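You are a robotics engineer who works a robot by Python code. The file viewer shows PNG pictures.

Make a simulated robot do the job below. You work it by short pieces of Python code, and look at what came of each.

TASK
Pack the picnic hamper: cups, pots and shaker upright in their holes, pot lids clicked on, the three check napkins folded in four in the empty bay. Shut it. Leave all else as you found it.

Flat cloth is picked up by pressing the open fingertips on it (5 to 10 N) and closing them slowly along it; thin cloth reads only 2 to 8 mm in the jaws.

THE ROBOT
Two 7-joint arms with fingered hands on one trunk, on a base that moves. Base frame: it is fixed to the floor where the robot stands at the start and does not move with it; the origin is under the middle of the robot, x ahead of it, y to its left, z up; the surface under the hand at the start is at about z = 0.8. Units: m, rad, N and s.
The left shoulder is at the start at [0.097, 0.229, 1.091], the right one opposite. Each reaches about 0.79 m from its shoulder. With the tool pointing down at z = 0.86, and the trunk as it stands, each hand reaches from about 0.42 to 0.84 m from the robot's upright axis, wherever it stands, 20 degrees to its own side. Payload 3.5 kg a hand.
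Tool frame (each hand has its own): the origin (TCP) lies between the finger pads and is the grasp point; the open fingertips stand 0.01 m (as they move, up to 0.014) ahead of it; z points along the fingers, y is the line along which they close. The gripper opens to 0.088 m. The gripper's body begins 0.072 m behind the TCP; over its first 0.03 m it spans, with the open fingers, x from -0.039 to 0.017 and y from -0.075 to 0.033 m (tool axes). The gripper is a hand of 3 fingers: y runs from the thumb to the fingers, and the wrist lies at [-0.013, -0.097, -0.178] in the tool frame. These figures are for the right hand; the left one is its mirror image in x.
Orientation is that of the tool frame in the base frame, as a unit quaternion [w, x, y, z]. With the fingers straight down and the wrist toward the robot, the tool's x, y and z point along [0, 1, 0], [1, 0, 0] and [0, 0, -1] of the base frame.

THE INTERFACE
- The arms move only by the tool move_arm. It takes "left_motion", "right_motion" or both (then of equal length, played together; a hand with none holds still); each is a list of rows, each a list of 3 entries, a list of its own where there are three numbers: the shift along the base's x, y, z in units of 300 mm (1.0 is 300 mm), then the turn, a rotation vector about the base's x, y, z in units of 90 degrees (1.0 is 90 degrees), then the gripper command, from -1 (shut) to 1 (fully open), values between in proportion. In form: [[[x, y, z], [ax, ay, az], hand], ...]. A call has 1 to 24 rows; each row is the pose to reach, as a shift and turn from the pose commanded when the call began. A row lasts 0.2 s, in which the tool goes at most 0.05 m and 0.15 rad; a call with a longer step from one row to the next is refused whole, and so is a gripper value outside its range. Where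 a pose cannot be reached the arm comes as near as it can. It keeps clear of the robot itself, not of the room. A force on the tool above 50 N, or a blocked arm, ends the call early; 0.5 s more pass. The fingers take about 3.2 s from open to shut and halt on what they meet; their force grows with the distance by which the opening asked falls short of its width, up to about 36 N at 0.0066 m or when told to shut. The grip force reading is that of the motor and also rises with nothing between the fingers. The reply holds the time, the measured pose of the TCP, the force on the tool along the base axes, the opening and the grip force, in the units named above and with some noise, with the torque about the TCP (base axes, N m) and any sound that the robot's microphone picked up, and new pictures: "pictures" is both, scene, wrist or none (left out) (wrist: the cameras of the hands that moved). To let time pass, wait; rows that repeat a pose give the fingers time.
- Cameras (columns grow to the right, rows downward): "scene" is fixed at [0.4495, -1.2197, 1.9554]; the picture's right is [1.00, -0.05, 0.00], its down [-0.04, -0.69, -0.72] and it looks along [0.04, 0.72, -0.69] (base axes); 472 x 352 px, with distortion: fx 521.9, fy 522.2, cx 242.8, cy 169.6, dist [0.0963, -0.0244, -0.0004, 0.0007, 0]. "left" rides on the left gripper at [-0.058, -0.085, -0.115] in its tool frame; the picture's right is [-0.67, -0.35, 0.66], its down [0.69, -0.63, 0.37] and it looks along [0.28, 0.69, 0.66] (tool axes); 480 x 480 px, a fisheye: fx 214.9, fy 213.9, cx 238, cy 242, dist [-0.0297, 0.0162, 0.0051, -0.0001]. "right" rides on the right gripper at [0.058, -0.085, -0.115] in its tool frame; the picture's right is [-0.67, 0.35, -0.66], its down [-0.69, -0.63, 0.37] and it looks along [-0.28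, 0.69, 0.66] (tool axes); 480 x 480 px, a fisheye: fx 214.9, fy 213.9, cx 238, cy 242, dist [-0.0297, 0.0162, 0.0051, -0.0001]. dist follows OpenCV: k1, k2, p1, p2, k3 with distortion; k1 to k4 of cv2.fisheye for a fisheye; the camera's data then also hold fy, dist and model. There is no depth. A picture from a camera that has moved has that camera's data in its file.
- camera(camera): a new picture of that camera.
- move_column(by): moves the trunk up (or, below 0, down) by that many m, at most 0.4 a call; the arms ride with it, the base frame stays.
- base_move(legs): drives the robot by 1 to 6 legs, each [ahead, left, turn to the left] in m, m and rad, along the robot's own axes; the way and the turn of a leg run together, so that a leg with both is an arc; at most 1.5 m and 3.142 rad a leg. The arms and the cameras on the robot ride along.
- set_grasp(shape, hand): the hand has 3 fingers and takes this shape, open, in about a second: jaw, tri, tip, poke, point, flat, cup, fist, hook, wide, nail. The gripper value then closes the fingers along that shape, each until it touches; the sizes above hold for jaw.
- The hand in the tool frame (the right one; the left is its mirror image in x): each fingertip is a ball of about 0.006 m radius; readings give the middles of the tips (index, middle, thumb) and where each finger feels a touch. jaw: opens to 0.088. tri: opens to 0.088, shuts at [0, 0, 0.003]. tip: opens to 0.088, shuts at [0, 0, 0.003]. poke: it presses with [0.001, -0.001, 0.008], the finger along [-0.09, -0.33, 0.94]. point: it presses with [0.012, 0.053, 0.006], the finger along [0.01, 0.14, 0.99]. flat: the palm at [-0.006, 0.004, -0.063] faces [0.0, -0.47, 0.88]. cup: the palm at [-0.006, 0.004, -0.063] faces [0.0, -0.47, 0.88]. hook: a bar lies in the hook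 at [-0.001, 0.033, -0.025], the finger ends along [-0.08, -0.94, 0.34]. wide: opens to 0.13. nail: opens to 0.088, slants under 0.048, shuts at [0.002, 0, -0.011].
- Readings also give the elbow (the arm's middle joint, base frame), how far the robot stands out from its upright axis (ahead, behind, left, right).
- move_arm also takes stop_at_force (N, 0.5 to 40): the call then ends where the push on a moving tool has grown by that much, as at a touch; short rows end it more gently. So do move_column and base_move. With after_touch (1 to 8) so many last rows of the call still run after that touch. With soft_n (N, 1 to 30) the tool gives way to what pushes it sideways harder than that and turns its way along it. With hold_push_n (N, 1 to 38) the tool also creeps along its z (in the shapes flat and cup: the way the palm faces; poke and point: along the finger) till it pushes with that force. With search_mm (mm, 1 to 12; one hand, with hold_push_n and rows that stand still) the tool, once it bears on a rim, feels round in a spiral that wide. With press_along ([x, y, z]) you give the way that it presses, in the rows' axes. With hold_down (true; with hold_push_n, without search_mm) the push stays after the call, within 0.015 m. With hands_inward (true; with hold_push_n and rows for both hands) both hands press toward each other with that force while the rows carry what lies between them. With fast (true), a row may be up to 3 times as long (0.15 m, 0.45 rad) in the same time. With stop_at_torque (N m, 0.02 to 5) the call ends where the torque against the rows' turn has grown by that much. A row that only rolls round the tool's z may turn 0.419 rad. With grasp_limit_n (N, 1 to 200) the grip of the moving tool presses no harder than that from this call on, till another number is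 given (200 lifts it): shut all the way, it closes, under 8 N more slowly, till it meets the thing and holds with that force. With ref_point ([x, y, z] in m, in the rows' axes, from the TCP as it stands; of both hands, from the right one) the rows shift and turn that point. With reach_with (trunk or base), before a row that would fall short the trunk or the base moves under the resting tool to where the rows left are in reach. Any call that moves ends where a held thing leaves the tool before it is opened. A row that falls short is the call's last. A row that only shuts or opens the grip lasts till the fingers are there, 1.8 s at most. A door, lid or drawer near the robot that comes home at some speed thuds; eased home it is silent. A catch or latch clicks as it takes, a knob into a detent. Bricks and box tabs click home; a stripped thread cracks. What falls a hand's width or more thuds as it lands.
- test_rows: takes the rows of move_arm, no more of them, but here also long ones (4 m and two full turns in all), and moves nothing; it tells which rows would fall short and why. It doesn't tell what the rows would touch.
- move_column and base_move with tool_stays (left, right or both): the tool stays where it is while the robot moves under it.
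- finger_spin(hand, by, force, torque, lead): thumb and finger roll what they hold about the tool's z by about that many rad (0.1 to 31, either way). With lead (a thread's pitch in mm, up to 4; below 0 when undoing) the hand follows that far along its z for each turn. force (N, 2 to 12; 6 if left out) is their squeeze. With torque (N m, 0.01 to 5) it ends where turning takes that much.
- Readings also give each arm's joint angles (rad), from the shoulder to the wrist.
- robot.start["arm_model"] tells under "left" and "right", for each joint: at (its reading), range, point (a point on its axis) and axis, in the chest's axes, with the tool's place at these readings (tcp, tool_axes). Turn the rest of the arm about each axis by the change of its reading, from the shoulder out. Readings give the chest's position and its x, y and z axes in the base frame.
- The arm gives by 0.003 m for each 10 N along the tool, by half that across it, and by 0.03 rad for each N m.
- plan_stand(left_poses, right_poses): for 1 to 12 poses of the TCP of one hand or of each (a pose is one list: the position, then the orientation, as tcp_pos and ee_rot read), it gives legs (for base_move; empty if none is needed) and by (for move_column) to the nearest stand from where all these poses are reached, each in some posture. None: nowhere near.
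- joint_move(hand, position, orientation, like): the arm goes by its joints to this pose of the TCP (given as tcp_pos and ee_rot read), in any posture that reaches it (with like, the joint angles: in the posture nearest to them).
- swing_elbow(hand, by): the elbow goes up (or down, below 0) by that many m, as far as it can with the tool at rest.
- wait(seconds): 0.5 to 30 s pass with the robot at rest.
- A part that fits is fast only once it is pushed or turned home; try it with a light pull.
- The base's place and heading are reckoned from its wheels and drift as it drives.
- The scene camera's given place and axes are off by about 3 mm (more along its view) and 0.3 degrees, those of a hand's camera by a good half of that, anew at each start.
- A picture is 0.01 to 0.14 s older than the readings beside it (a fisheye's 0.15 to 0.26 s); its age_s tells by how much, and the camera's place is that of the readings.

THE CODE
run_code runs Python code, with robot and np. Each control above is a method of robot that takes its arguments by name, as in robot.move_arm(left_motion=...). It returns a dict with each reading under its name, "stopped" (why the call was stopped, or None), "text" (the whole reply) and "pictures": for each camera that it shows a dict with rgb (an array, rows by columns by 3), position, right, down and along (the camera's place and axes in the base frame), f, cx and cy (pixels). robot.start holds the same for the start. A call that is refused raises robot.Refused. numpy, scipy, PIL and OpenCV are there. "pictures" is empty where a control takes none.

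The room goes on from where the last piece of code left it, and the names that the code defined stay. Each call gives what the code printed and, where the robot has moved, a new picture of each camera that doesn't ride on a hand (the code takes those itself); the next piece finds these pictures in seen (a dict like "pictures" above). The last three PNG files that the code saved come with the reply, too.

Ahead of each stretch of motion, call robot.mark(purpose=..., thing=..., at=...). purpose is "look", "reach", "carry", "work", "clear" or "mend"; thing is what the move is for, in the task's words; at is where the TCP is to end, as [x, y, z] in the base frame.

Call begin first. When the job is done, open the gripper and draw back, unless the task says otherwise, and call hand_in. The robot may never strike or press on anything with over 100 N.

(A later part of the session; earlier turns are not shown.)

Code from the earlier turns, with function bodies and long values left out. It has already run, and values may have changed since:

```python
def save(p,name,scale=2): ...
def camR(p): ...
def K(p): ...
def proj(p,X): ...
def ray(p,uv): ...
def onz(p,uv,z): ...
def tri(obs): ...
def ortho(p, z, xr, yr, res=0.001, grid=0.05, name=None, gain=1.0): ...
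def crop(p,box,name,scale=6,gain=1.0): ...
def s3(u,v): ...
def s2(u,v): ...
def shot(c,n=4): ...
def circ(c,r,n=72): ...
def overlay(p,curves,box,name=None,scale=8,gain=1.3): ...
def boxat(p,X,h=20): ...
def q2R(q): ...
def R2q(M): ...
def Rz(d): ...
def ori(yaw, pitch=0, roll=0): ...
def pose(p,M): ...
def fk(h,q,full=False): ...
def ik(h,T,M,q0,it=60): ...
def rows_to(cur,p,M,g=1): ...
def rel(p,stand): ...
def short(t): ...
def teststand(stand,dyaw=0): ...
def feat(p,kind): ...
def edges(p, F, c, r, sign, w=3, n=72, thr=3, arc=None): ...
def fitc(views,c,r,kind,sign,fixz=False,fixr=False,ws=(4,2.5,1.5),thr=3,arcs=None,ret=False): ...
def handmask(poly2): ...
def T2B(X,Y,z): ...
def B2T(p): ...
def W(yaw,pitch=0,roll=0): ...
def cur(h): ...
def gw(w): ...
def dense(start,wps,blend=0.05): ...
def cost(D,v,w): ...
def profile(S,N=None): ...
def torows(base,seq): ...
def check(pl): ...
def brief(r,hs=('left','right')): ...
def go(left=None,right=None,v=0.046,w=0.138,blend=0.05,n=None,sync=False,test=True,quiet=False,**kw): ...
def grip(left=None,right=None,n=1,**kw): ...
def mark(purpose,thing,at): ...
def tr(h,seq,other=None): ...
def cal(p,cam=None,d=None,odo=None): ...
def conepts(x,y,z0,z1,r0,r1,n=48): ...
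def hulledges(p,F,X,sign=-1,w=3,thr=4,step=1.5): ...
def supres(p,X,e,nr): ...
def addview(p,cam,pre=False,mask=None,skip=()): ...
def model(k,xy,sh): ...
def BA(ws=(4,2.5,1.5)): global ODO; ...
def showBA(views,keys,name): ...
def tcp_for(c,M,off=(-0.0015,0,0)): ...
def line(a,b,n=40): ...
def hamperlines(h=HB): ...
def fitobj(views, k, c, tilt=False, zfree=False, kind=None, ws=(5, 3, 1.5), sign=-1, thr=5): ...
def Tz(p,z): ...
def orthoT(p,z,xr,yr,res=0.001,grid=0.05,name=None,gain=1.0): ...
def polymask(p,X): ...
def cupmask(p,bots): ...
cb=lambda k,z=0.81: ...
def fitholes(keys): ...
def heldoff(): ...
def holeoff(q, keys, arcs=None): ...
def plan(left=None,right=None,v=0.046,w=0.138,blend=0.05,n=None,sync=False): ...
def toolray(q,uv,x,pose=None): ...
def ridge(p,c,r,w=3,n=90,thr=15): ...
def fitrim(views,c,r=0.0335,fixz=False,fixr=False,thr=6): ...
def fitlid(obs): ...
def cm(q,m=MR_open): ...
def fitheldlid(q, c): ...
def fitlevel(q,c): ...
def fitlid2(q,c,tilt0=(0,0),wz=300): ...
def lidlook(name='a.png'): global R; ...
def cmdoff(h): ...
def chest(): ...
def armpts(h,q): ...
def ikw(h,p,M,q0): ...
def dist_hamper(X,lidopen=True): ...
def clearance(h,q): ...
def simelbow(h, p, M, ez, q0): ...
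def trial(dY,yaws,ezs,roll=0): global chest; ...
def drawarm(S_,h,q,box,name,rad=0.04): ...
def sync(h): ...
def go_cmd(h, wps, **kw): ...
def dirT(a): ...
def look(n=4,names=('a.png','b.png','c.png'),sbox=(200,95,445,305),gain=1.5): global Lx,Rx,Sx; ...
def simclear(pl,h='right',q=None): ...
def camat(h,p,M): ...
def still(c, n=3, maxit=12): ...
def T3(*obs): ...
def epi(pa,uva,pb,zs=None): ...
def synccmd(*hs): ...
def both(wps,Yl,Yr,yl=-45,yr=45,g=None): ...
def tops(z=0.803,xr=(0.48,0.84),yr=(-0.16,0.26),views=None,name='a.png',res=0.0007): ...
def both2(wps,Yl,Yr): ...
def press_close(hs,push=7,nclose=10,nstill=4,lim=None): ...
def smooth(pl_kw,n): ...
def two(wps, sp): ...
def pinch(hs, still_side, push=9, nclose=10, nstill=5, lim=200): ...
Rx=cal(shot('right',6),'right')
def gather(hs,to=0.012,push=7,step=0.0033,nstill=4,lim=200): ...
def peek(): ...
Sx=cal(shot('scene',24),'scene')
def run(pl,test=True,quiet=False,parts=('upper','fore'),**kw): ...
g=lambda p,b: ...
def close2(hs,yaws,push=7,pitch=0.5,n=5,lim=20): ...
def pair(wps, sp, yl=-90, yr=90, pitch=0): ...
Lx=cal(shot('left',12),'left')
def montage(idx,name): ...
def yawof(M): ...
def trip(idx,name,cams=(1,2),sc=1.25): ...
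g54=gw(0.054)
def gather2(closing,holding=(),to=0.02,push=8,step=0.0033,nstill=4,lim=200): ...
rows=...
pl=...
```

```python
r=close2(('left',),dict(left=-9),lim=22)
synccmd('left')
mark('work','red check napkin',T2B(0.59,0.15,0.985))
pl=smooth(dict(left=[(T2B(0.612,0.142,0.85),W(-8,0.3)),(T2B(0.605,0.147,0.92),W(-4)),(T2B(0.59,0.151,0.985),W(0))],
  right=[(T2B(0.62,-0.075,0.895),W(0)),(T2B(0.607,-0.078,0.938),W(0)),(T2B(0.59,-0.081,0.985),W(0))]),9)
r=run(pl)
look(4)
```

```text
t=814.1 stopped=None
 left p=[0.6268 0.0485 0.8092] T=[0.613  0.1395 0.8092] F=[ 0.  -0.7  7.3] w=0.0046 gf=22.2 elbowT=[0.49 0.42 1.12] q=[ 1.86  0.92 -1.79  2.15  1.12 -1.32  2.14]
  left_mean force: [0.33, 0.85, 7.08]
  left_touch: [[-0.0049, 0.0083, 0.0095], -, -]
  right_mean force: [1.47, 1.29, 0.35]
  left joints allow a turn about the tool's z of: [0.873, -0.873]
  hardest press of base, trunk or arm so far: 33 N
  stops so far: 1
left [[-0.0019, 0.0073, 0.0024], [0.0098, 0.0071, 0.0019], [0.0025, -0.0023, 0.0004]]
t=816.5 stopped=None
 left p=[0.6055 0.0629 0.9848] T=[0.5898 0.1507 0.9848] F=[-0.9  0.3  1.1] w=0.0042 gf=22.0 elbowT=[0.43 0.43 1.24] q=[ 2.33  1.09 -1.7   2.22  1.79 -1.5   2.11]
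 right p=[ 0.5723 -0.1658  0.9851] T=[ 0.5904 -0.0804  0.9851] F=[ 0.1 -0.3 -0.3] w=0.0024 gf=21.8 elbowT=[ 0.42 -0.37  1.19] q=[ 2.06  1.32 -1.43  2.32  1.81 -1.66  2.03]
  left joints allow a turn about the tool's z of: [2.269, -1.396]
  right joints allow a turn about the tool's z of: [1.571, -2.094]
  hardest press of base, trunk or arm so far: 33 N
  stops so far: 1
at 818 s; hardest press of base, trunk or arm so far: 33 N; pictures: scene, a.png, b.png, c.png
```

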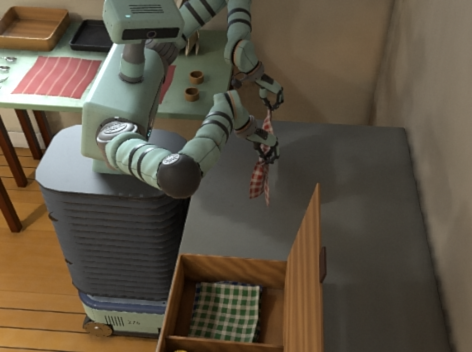

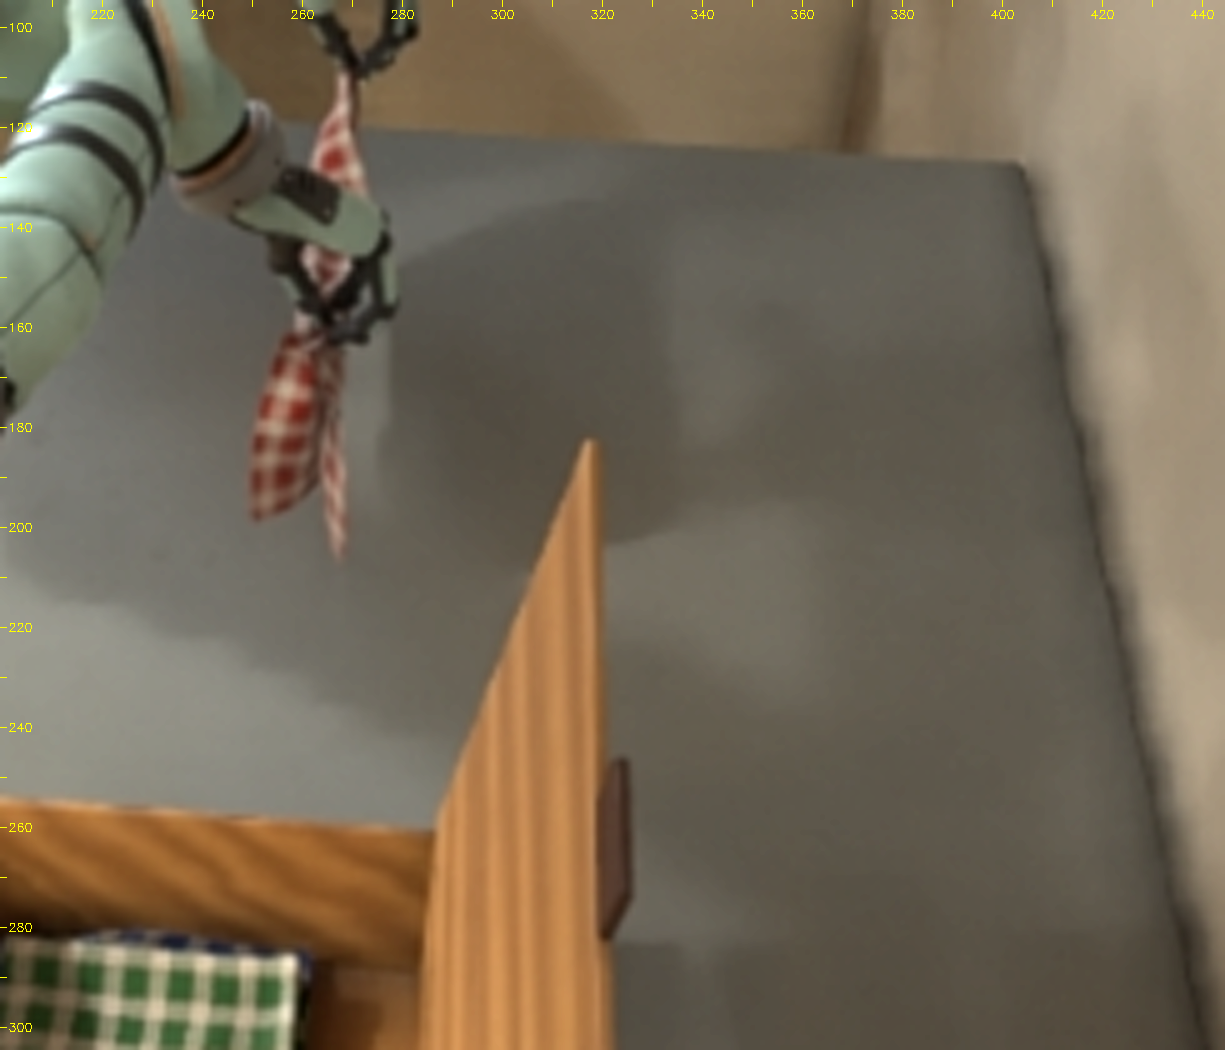

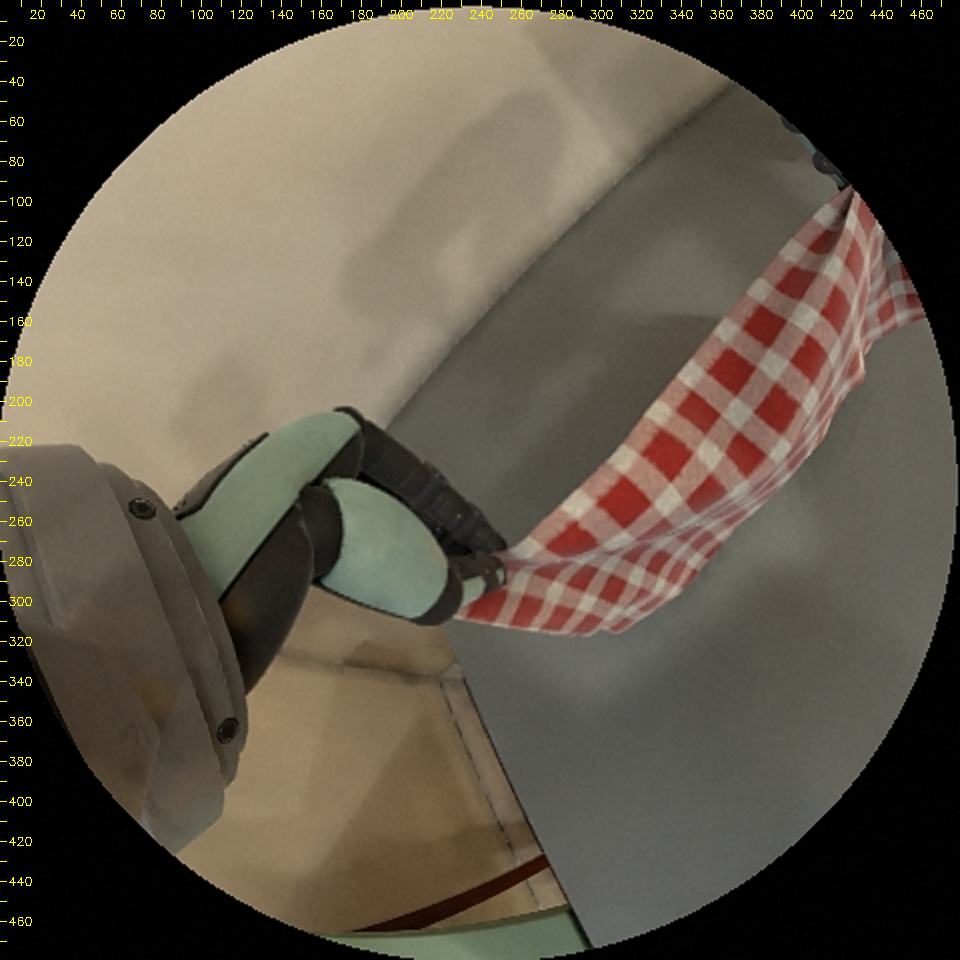

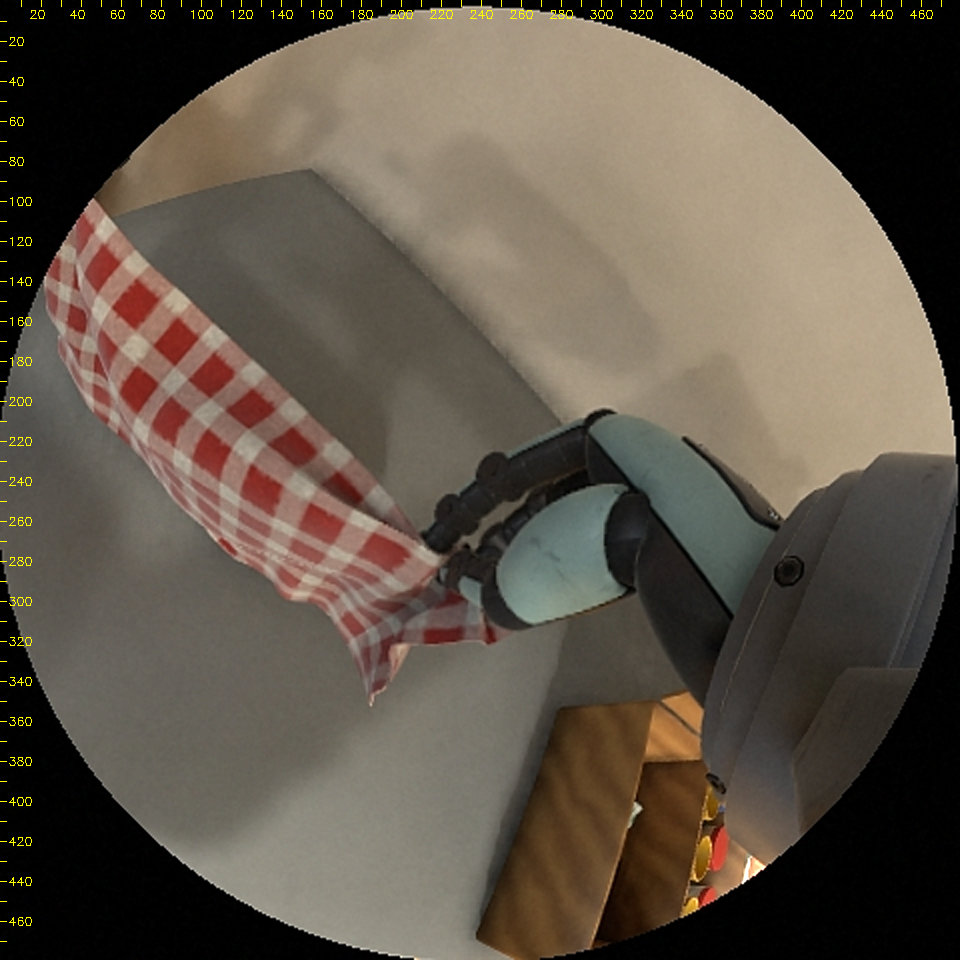

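```python
print('D',T3((Sx,(250,198)),(Rx,(185,352))))
crop(Lx,(230,200,450,340),'a.png',6,1.5)
crop(Rx,(10,120,260,370),'b.png',5,1.5)
for uv in [(293,316),(308,315)]:
    for z in (0.83,0.84,0.85,0.86): print(uv,z,B2T(onz(Lx,uv,z)).round(3), proj(Rx,onz(Lx,uv,z)), proj(Sx,onz(Lx,uv,z)))
for z in (0.83,0.84,0.85,0.86): print('C',B2T(onz(Sx,(267.5,206.5),z)).round(3), proj(Rx,onz(Sx,(267.5,206.5),z)), proj(Lx,onz(Sx,(267.5,206.5),z)))
```

```text
D (array([ 0.5528, -0.1312,  0.8715]), [0.0024, 0.0024])
(293, 316) 0.83 [0.604 0.187 0.83 ] [[ 34.46767526 166.15197572]] [[273.49729098 137.09994579]]
(293, 316) 0.84 [0.601 0.184 0.84 ] [[ 33.12805439 164.3773493 ]] [[272.45462019 135.43820995]]
(293, 316) 0.85 [0.597 0.18  0.85 ] [[ 31.70344833 162.47988029]] [[271.40071163 133.75831815]]
(293, 316) 0.86 [0.593 0.177 0.86 ] [[ 30.18560995 160.44660163]] [[270.33537374 132.05995713]]
(308, 315) 0.83 [0.592 0.169 0.83 ] [[ 33.42916777 178.80602548]] [[269.43509973 140.59568809]]
(308, 315) 0.84 [0.588 0.166 0.84 ] [[ 31.99739198 176.90225262]] [[268.51613404 138.80981455]]
(308, 315) 0.85 [0.585 0.163 0.85 ] [[ 30.47584371 174.86596816]] [[267.58769731 137.00527567]]
(308, 315) 0.86 [0.582 0.16  0.86 ] [[ 28.855973   172.68317755]] [[266.64963416 135.18176147]]
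C [ 0.601 -0.123  0.83 ] [[181.55697264 319.77804816]] [[441.92459906 163.59761622]]
C [ 0.601 -0.132  0.84 ] [[189.90914683 322.91989991]] [[444.88316749 155.08727287]]
C [ 0.601 -0.141  0.85 ] [[198.6114833  326.06924927]] [[447.76285944 146.37174579]]
C [ 0.601 -0.15   0.86 ] [[207.65070431 329.20826331]] [[450.55591706 137.46188482]]
at 818 s; hardest press of base, trunk or arm so far: 33 N; pictures: a.png, b.png
```

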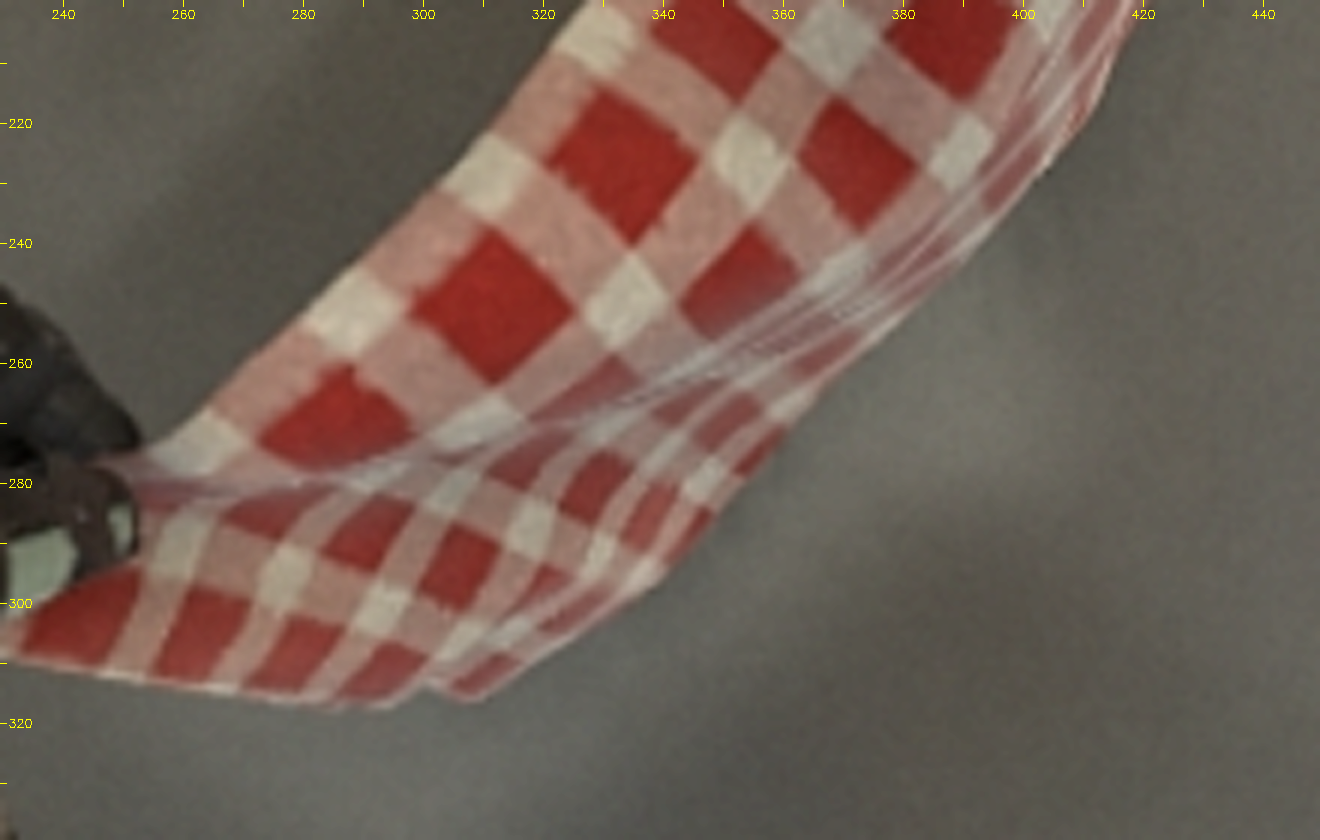

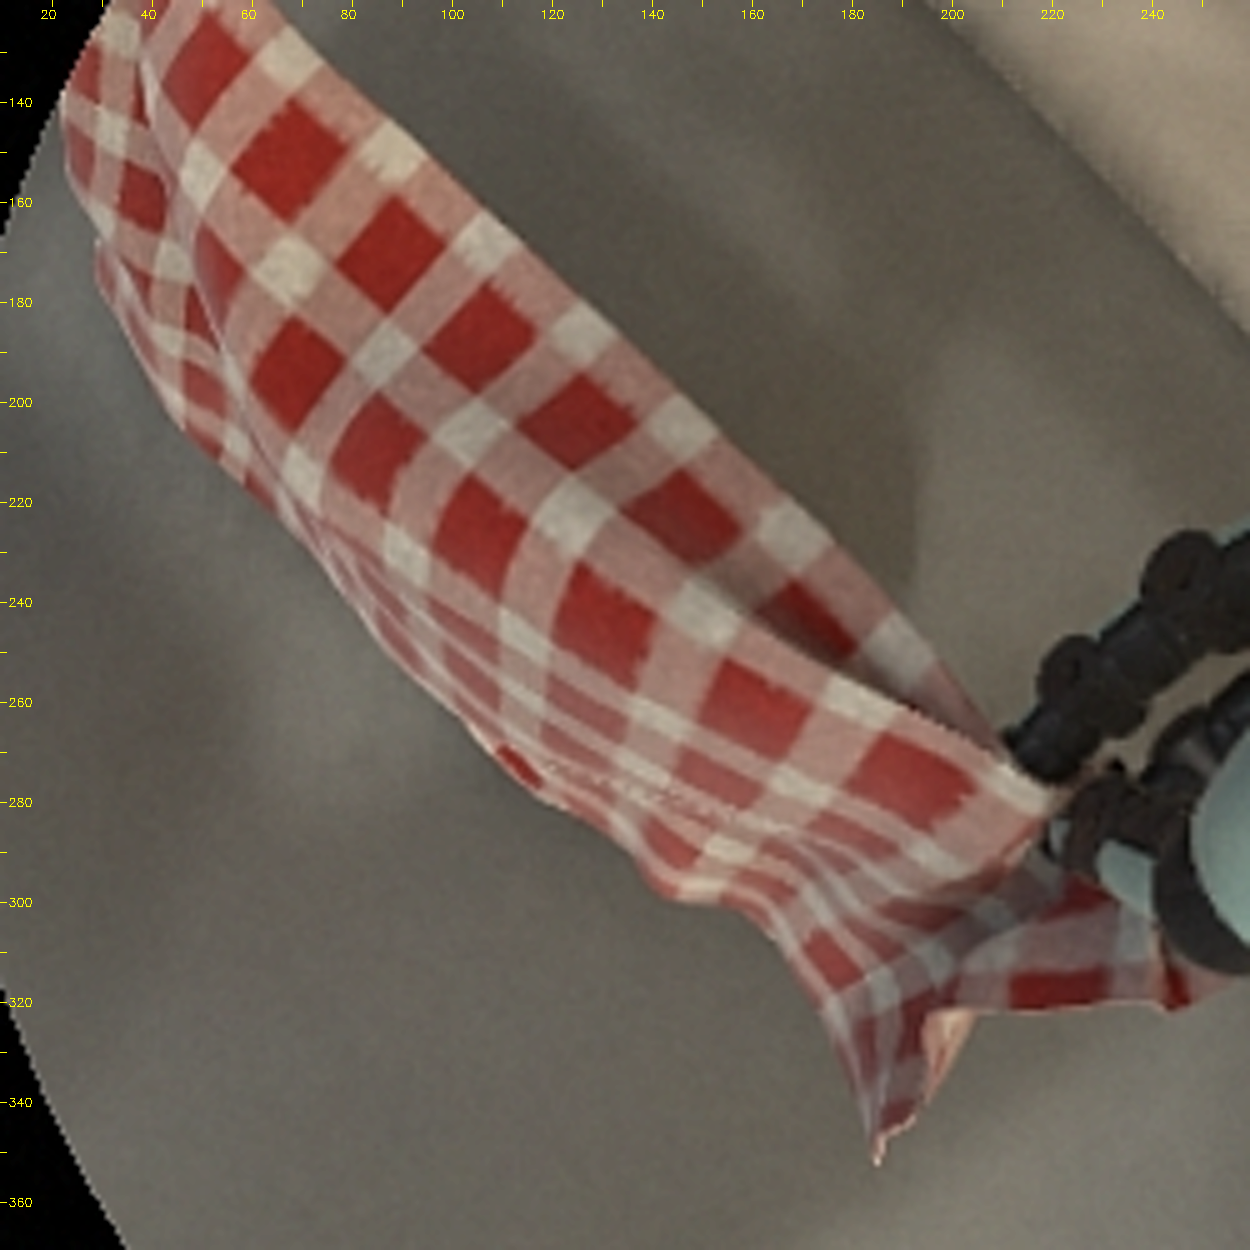

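```python
mark('work','red check napkin',T2B(0.675,0.152,0.897))
pl=smooth(two([(0.576,0.035,0.955,0,0),(0.583,0.035,0.934,0,0),(0.63,0.035,0.926,0,0),(0.675,0.035,0.897,0,0)],0.235),10)
r=run(pl)
look(4)
```

```text
t=820.4 stopped=None
 left p=[0.6903 0.0523 0.8967] T=[0.6753 0.1526 0.8967] F=[-0.6 -0.1 -0.1] w=0.0042 gf=22.1 elbowT=[0.48 0.42 1.17] q=[ 2.04  0.96 -1.73  1.95  1.48 -1.33  1.97]
 right p=[ 0.6556 -0.1806  0.8969] T=[ 0.6749 -0.0829  0.8969] F=[-0.7  0.1  0.3] w=0.0024 gf=21.9 elbowT=[ 0.46 -0.35  1.13] q=[ 1.81  1.17 -1.49  2.05  1.45 -1.44  1.87]
  left joints allow a turn about the tool's z of: [2.443, -1.571]
  right joints allow a turn about the tool's z of: [1.745, -2.269]
  hardest press of base, trunk or arm so far: 33 N
  stops so far: 1
at 820 s; hardest press of base, trunk or arm so far: 33 N; pictures: scene, a.png, b.png, c.png
```

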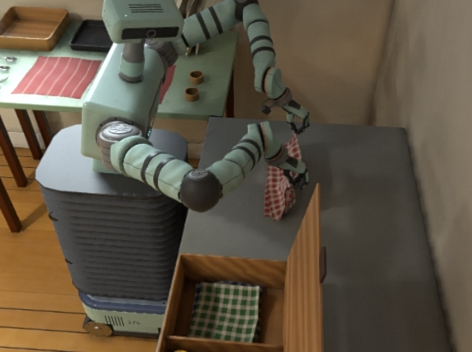

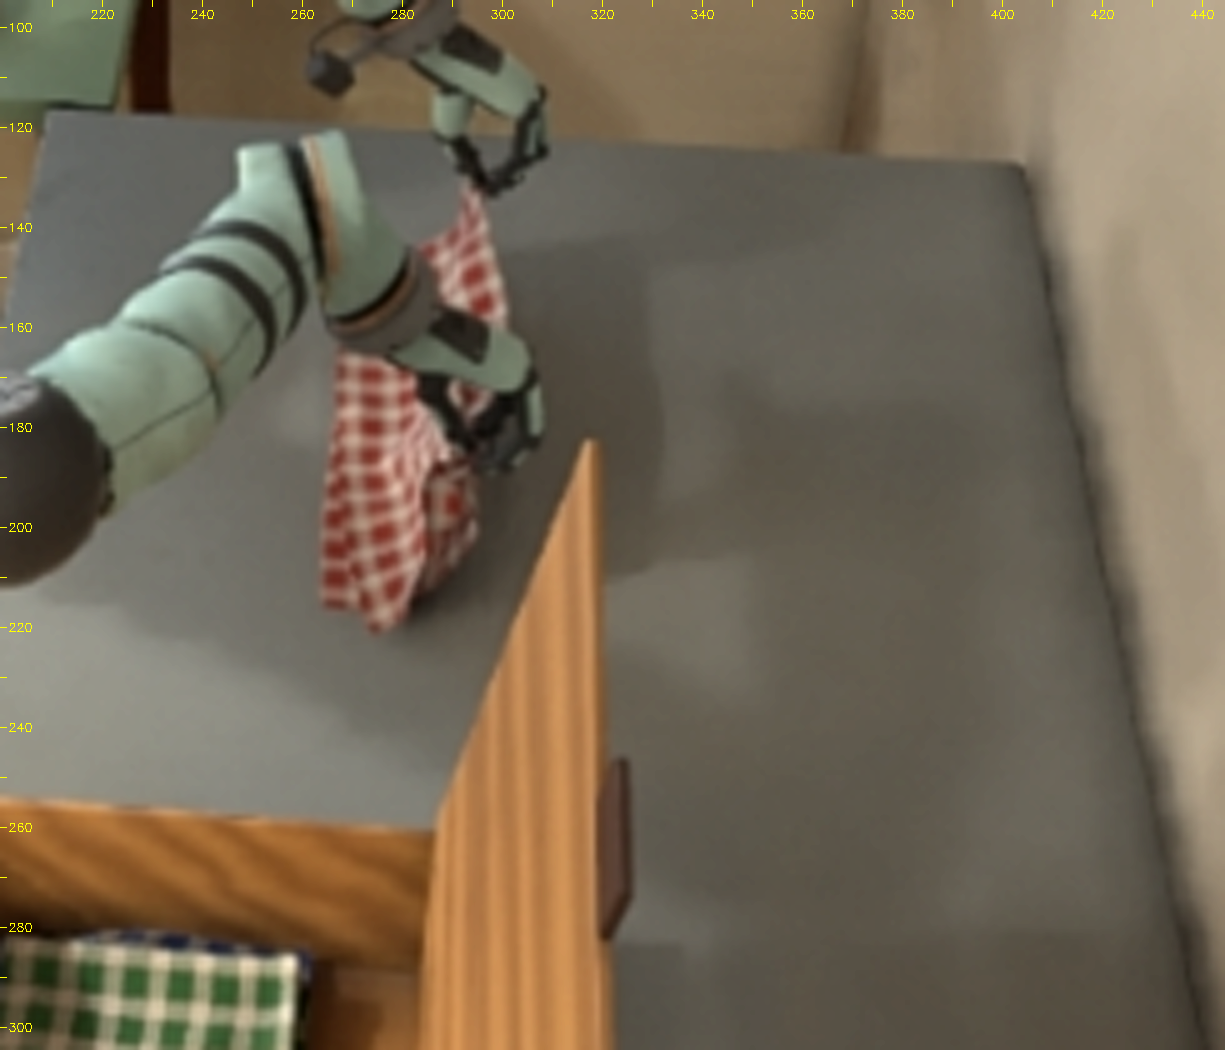

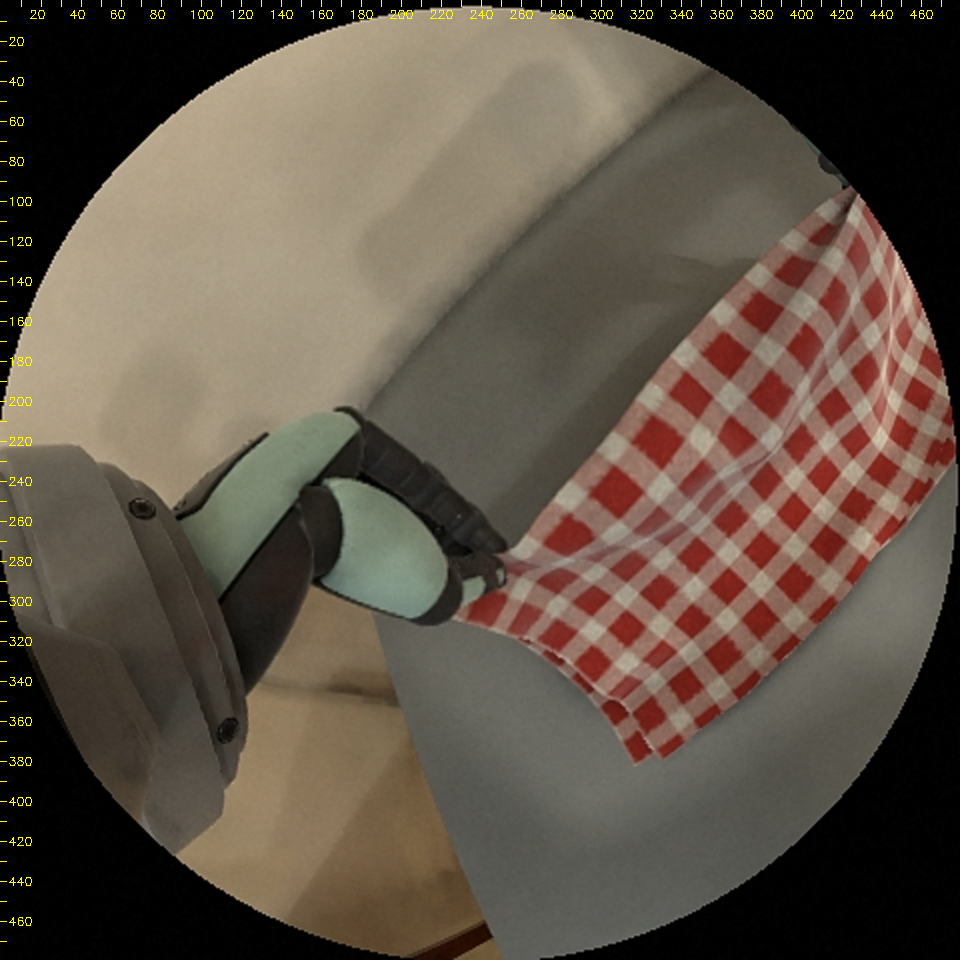

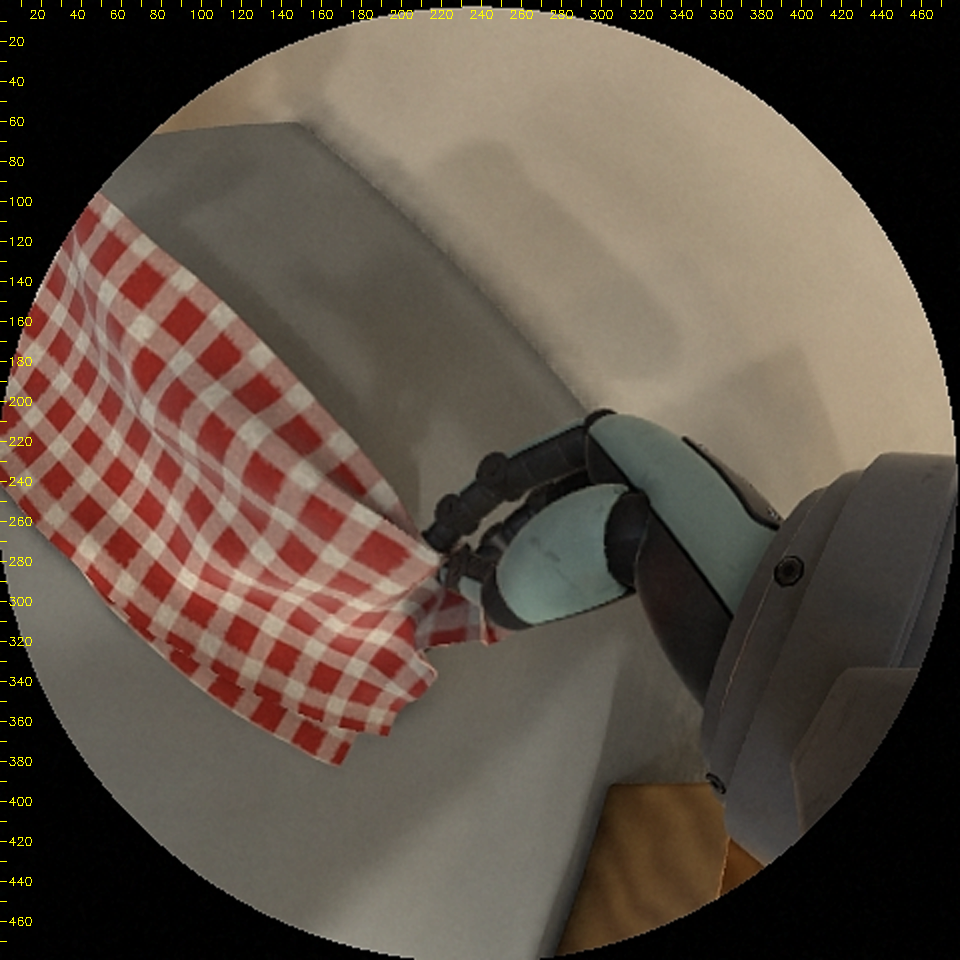

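```python
tops(0.804,(0.54,0.74),(-0.16,0.22),views=(Lx,Rx),name='a.png',res=0.0004)
crop(Rx,(130,240,280,390),'b.png',7,1.5)
crop(Sx,(250,170,320,230),'c.png',14,1.5)
```

```text
at 820 s; hardest press of base, trunk or arm so far: 33 N; pictures: a.png, b.png, c.png
```

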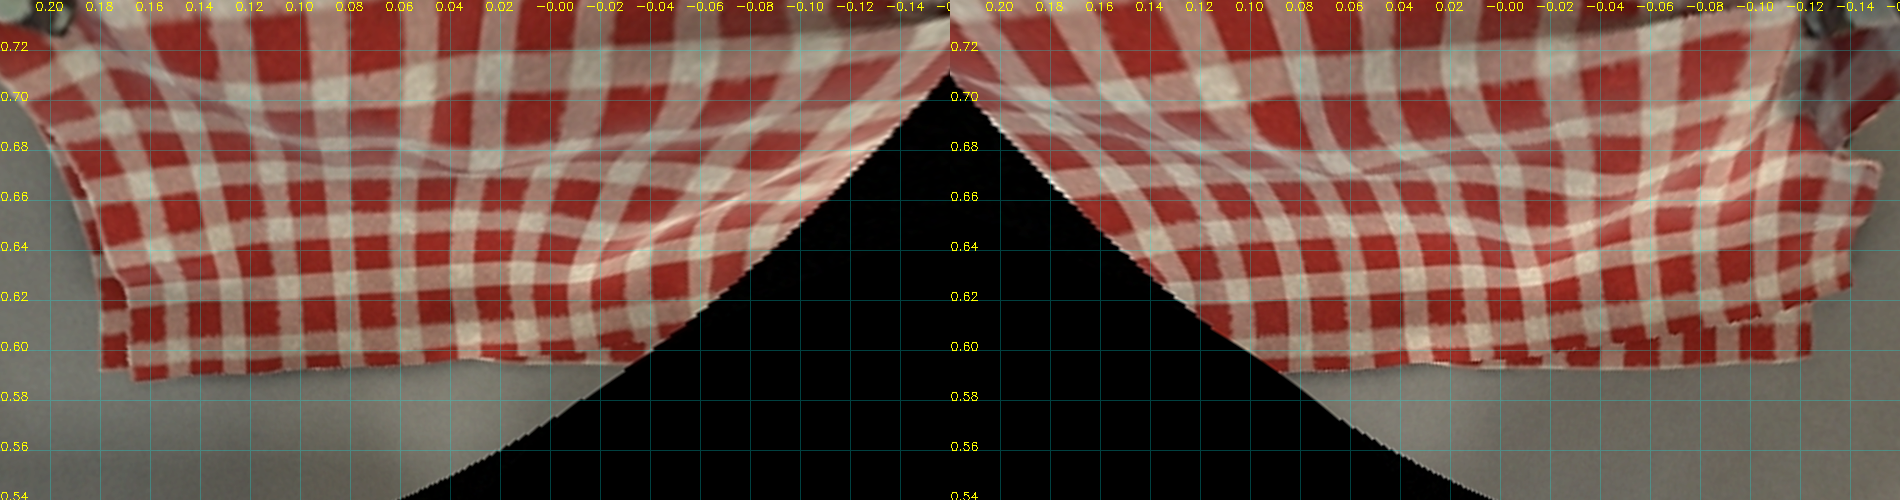

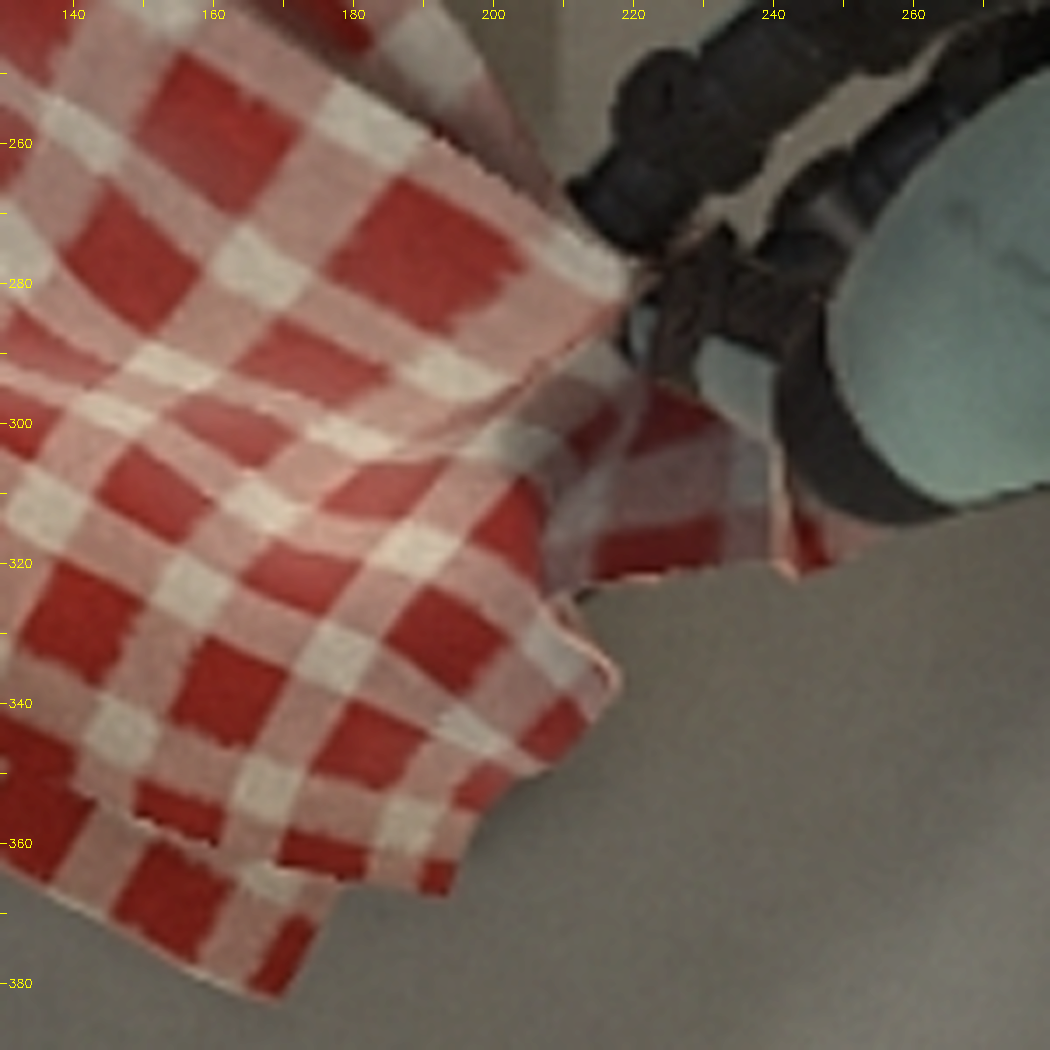

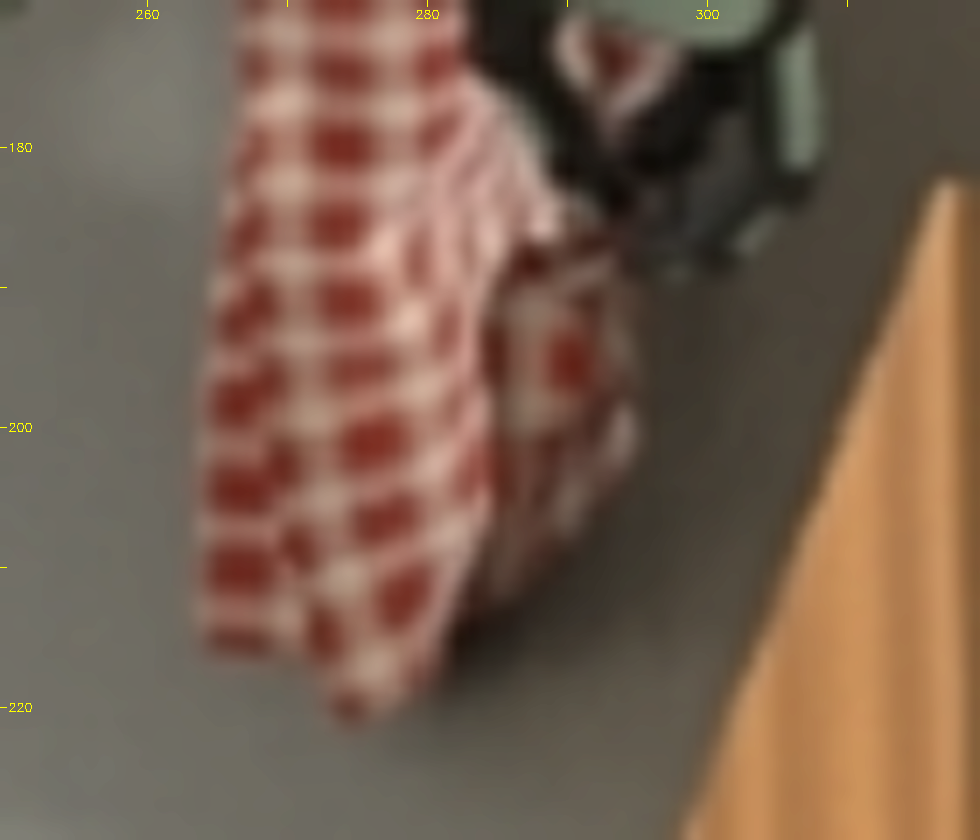

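```python
mark('work','red check napkin',T2B(0.724,0.152,0.84))
pl=smooth(two([(0.703,0.035,0.869,0,0),(0.724,0.035,0.84,0,0)],0.236),4)
r=run(pl)
look(4,names=(None,None,None))
tops(0.804,(0.56,0.78),(-0.16,0.22),views=(Lx,Rx),name='a.png',res=0.0004)
crop(Rx,(100,220,300,420),'b.png',5,1.5)
crop(Sx,(250,130,340,230),'c.png',10,1.5)
```

```text
t=821.5 stopped=None
 left p=[0.7386 0.0459 0.8403] T=[0.724  0.1533 0.8403] F=[0.1 0.2 0.9] w=0.0042 gf=22.1 elbowT=[0.5  0.4  1.13] q=[ 1.89  0.85 -1.73  1.73  1.34 -1.21  1.86]
 right p=[ 0.7035 -0.1874  0.8401] T=[ 0.7233 -0.0826  0.8401] F=[-0.4 -0.2 -0.7] w=0.0024 gf=21.4 elbowT=[ 0.48 -0.33  1.09] q=[ 1.68  1.05 -1.5   1.82  1.31 -1.31  1.75]
  left joints allow a turn about the tool's z of: [2.269, -1.571]
  right joints allow a turn about the tool's z of: [1.745, -2.618]
  hardest press of base, trunk or arm so far: 33 N
  stops so far: 1
at 822 s; hardest press of base, trunk or arm so far: 33 N; pictures: scene, a.png, b.png, c.png
```

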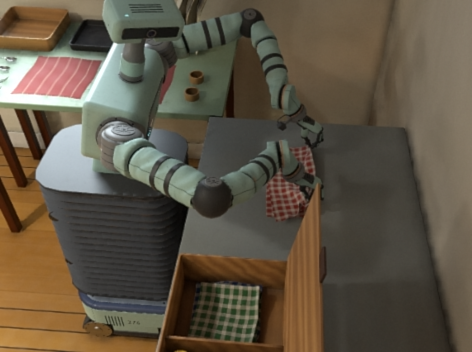

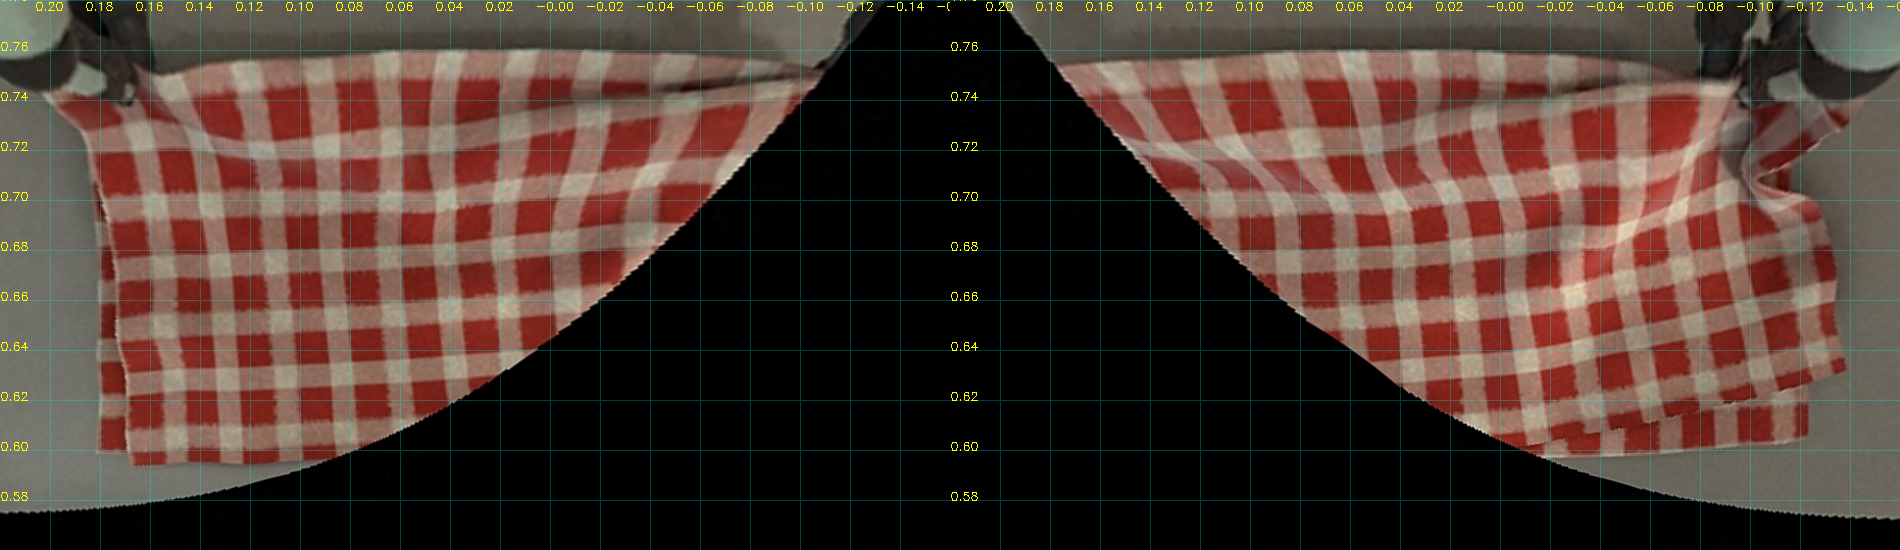

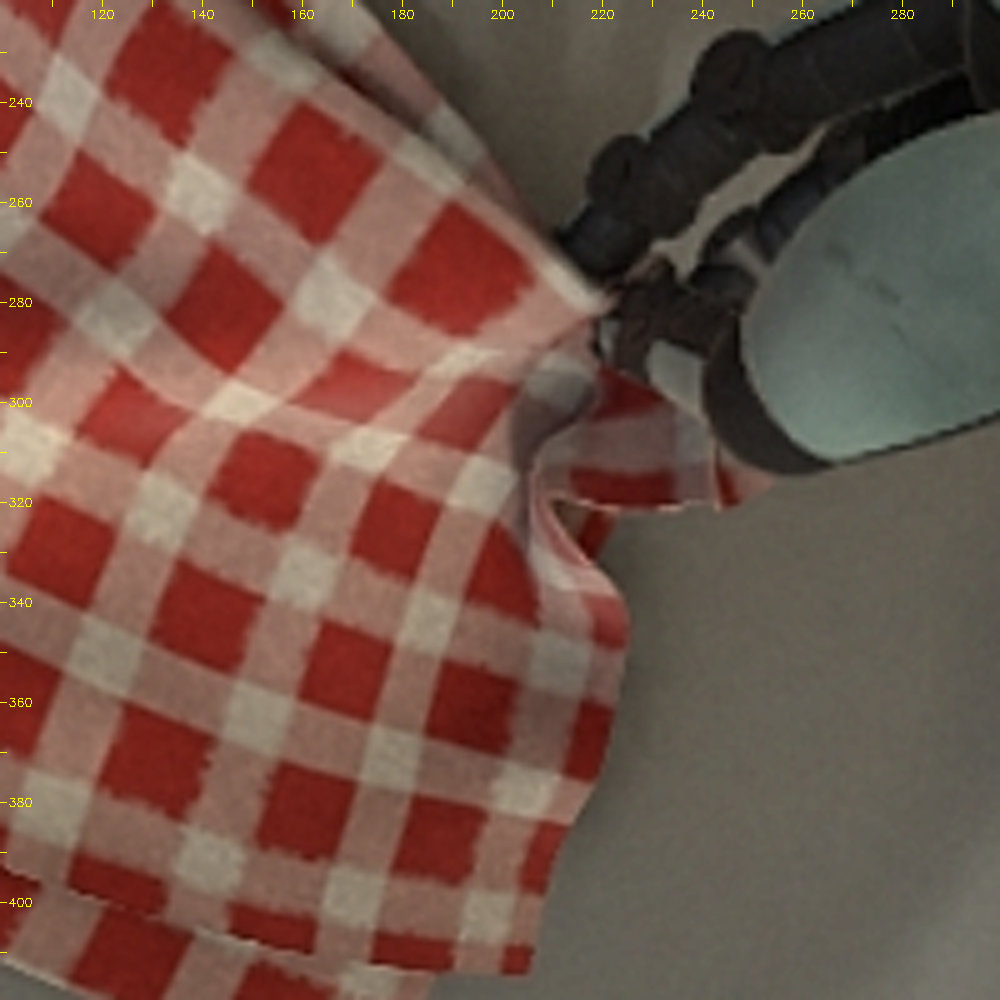

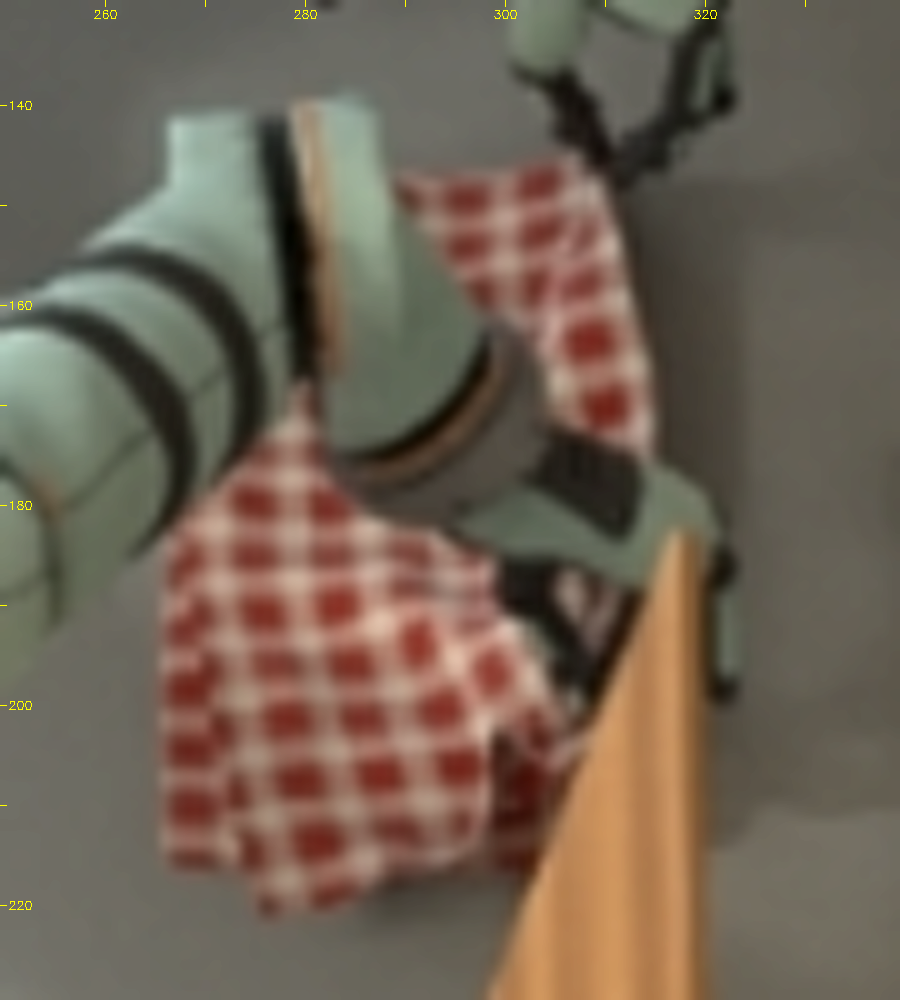

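```python
mark('work','red check napkin',T2B(0.718,-0.096,0.832))
pl=dict(left=[(T2B(0.724,0.154,0.838),W(0),-1),(T2B(0.724,0.155,0.836),W(0),-1),(T2B(0.724,0.155,0.835),W(0),-1)],
 right=[(T2B(0.722,-0.088,0.837),W(0),-1),(T2B(0.72,-0.093,0.834),W(0),-1),(T2B(0.718,-0.096,0.832),W(0),-1)])
r=run(pl)
look(4,names=(None,None,None))
tops(0.804,(0.56,0.78),(-0.16,0.22),views=(Lx,Rx),name='a.png',res=0.0004)
crop(Rx,(100,220,300,420),'b.png',5,1.5)
crop(Sx,(250,130,340,230),'c.png',10,1.5)
```

```text
t=822.4 stopped=None
 left p=[0.7387 0.0459 0.8343] T=[0.7241 0.1533 0.8343] F=[ 0.  -4.2  1.4] w=0.0042 gf=21.7 elbowT=[0.5  0.4  1.12] q=[ 1.88  0.85 -1.73  1.73  1.33 -1.21  1.87]
 right p=[ 0.6971 -0.1985  0.8313] T=[ 0.7186 -0.0945  0.8313] F=[ 0.4  4.3 -0.5] w=0.0024 gf=21.7 elbowT=[ 0.47 -0.34  1.09] q=[ 1.65  1.08 -1.5   1.85  1.27 -1.28  1.74]
  left joints allow a turn about the tool's z of: [2.269, -1.571]
  right joints allow a turn about the tool's z of: [1.745, -2.793]
  hardest press of base, trunk or arm so far: 33 N
  stops so far: 1
at 822 s; hardest press of base, trunk or arm so far: 33 N; pictures: scene, a.png, b.png, c.png
```

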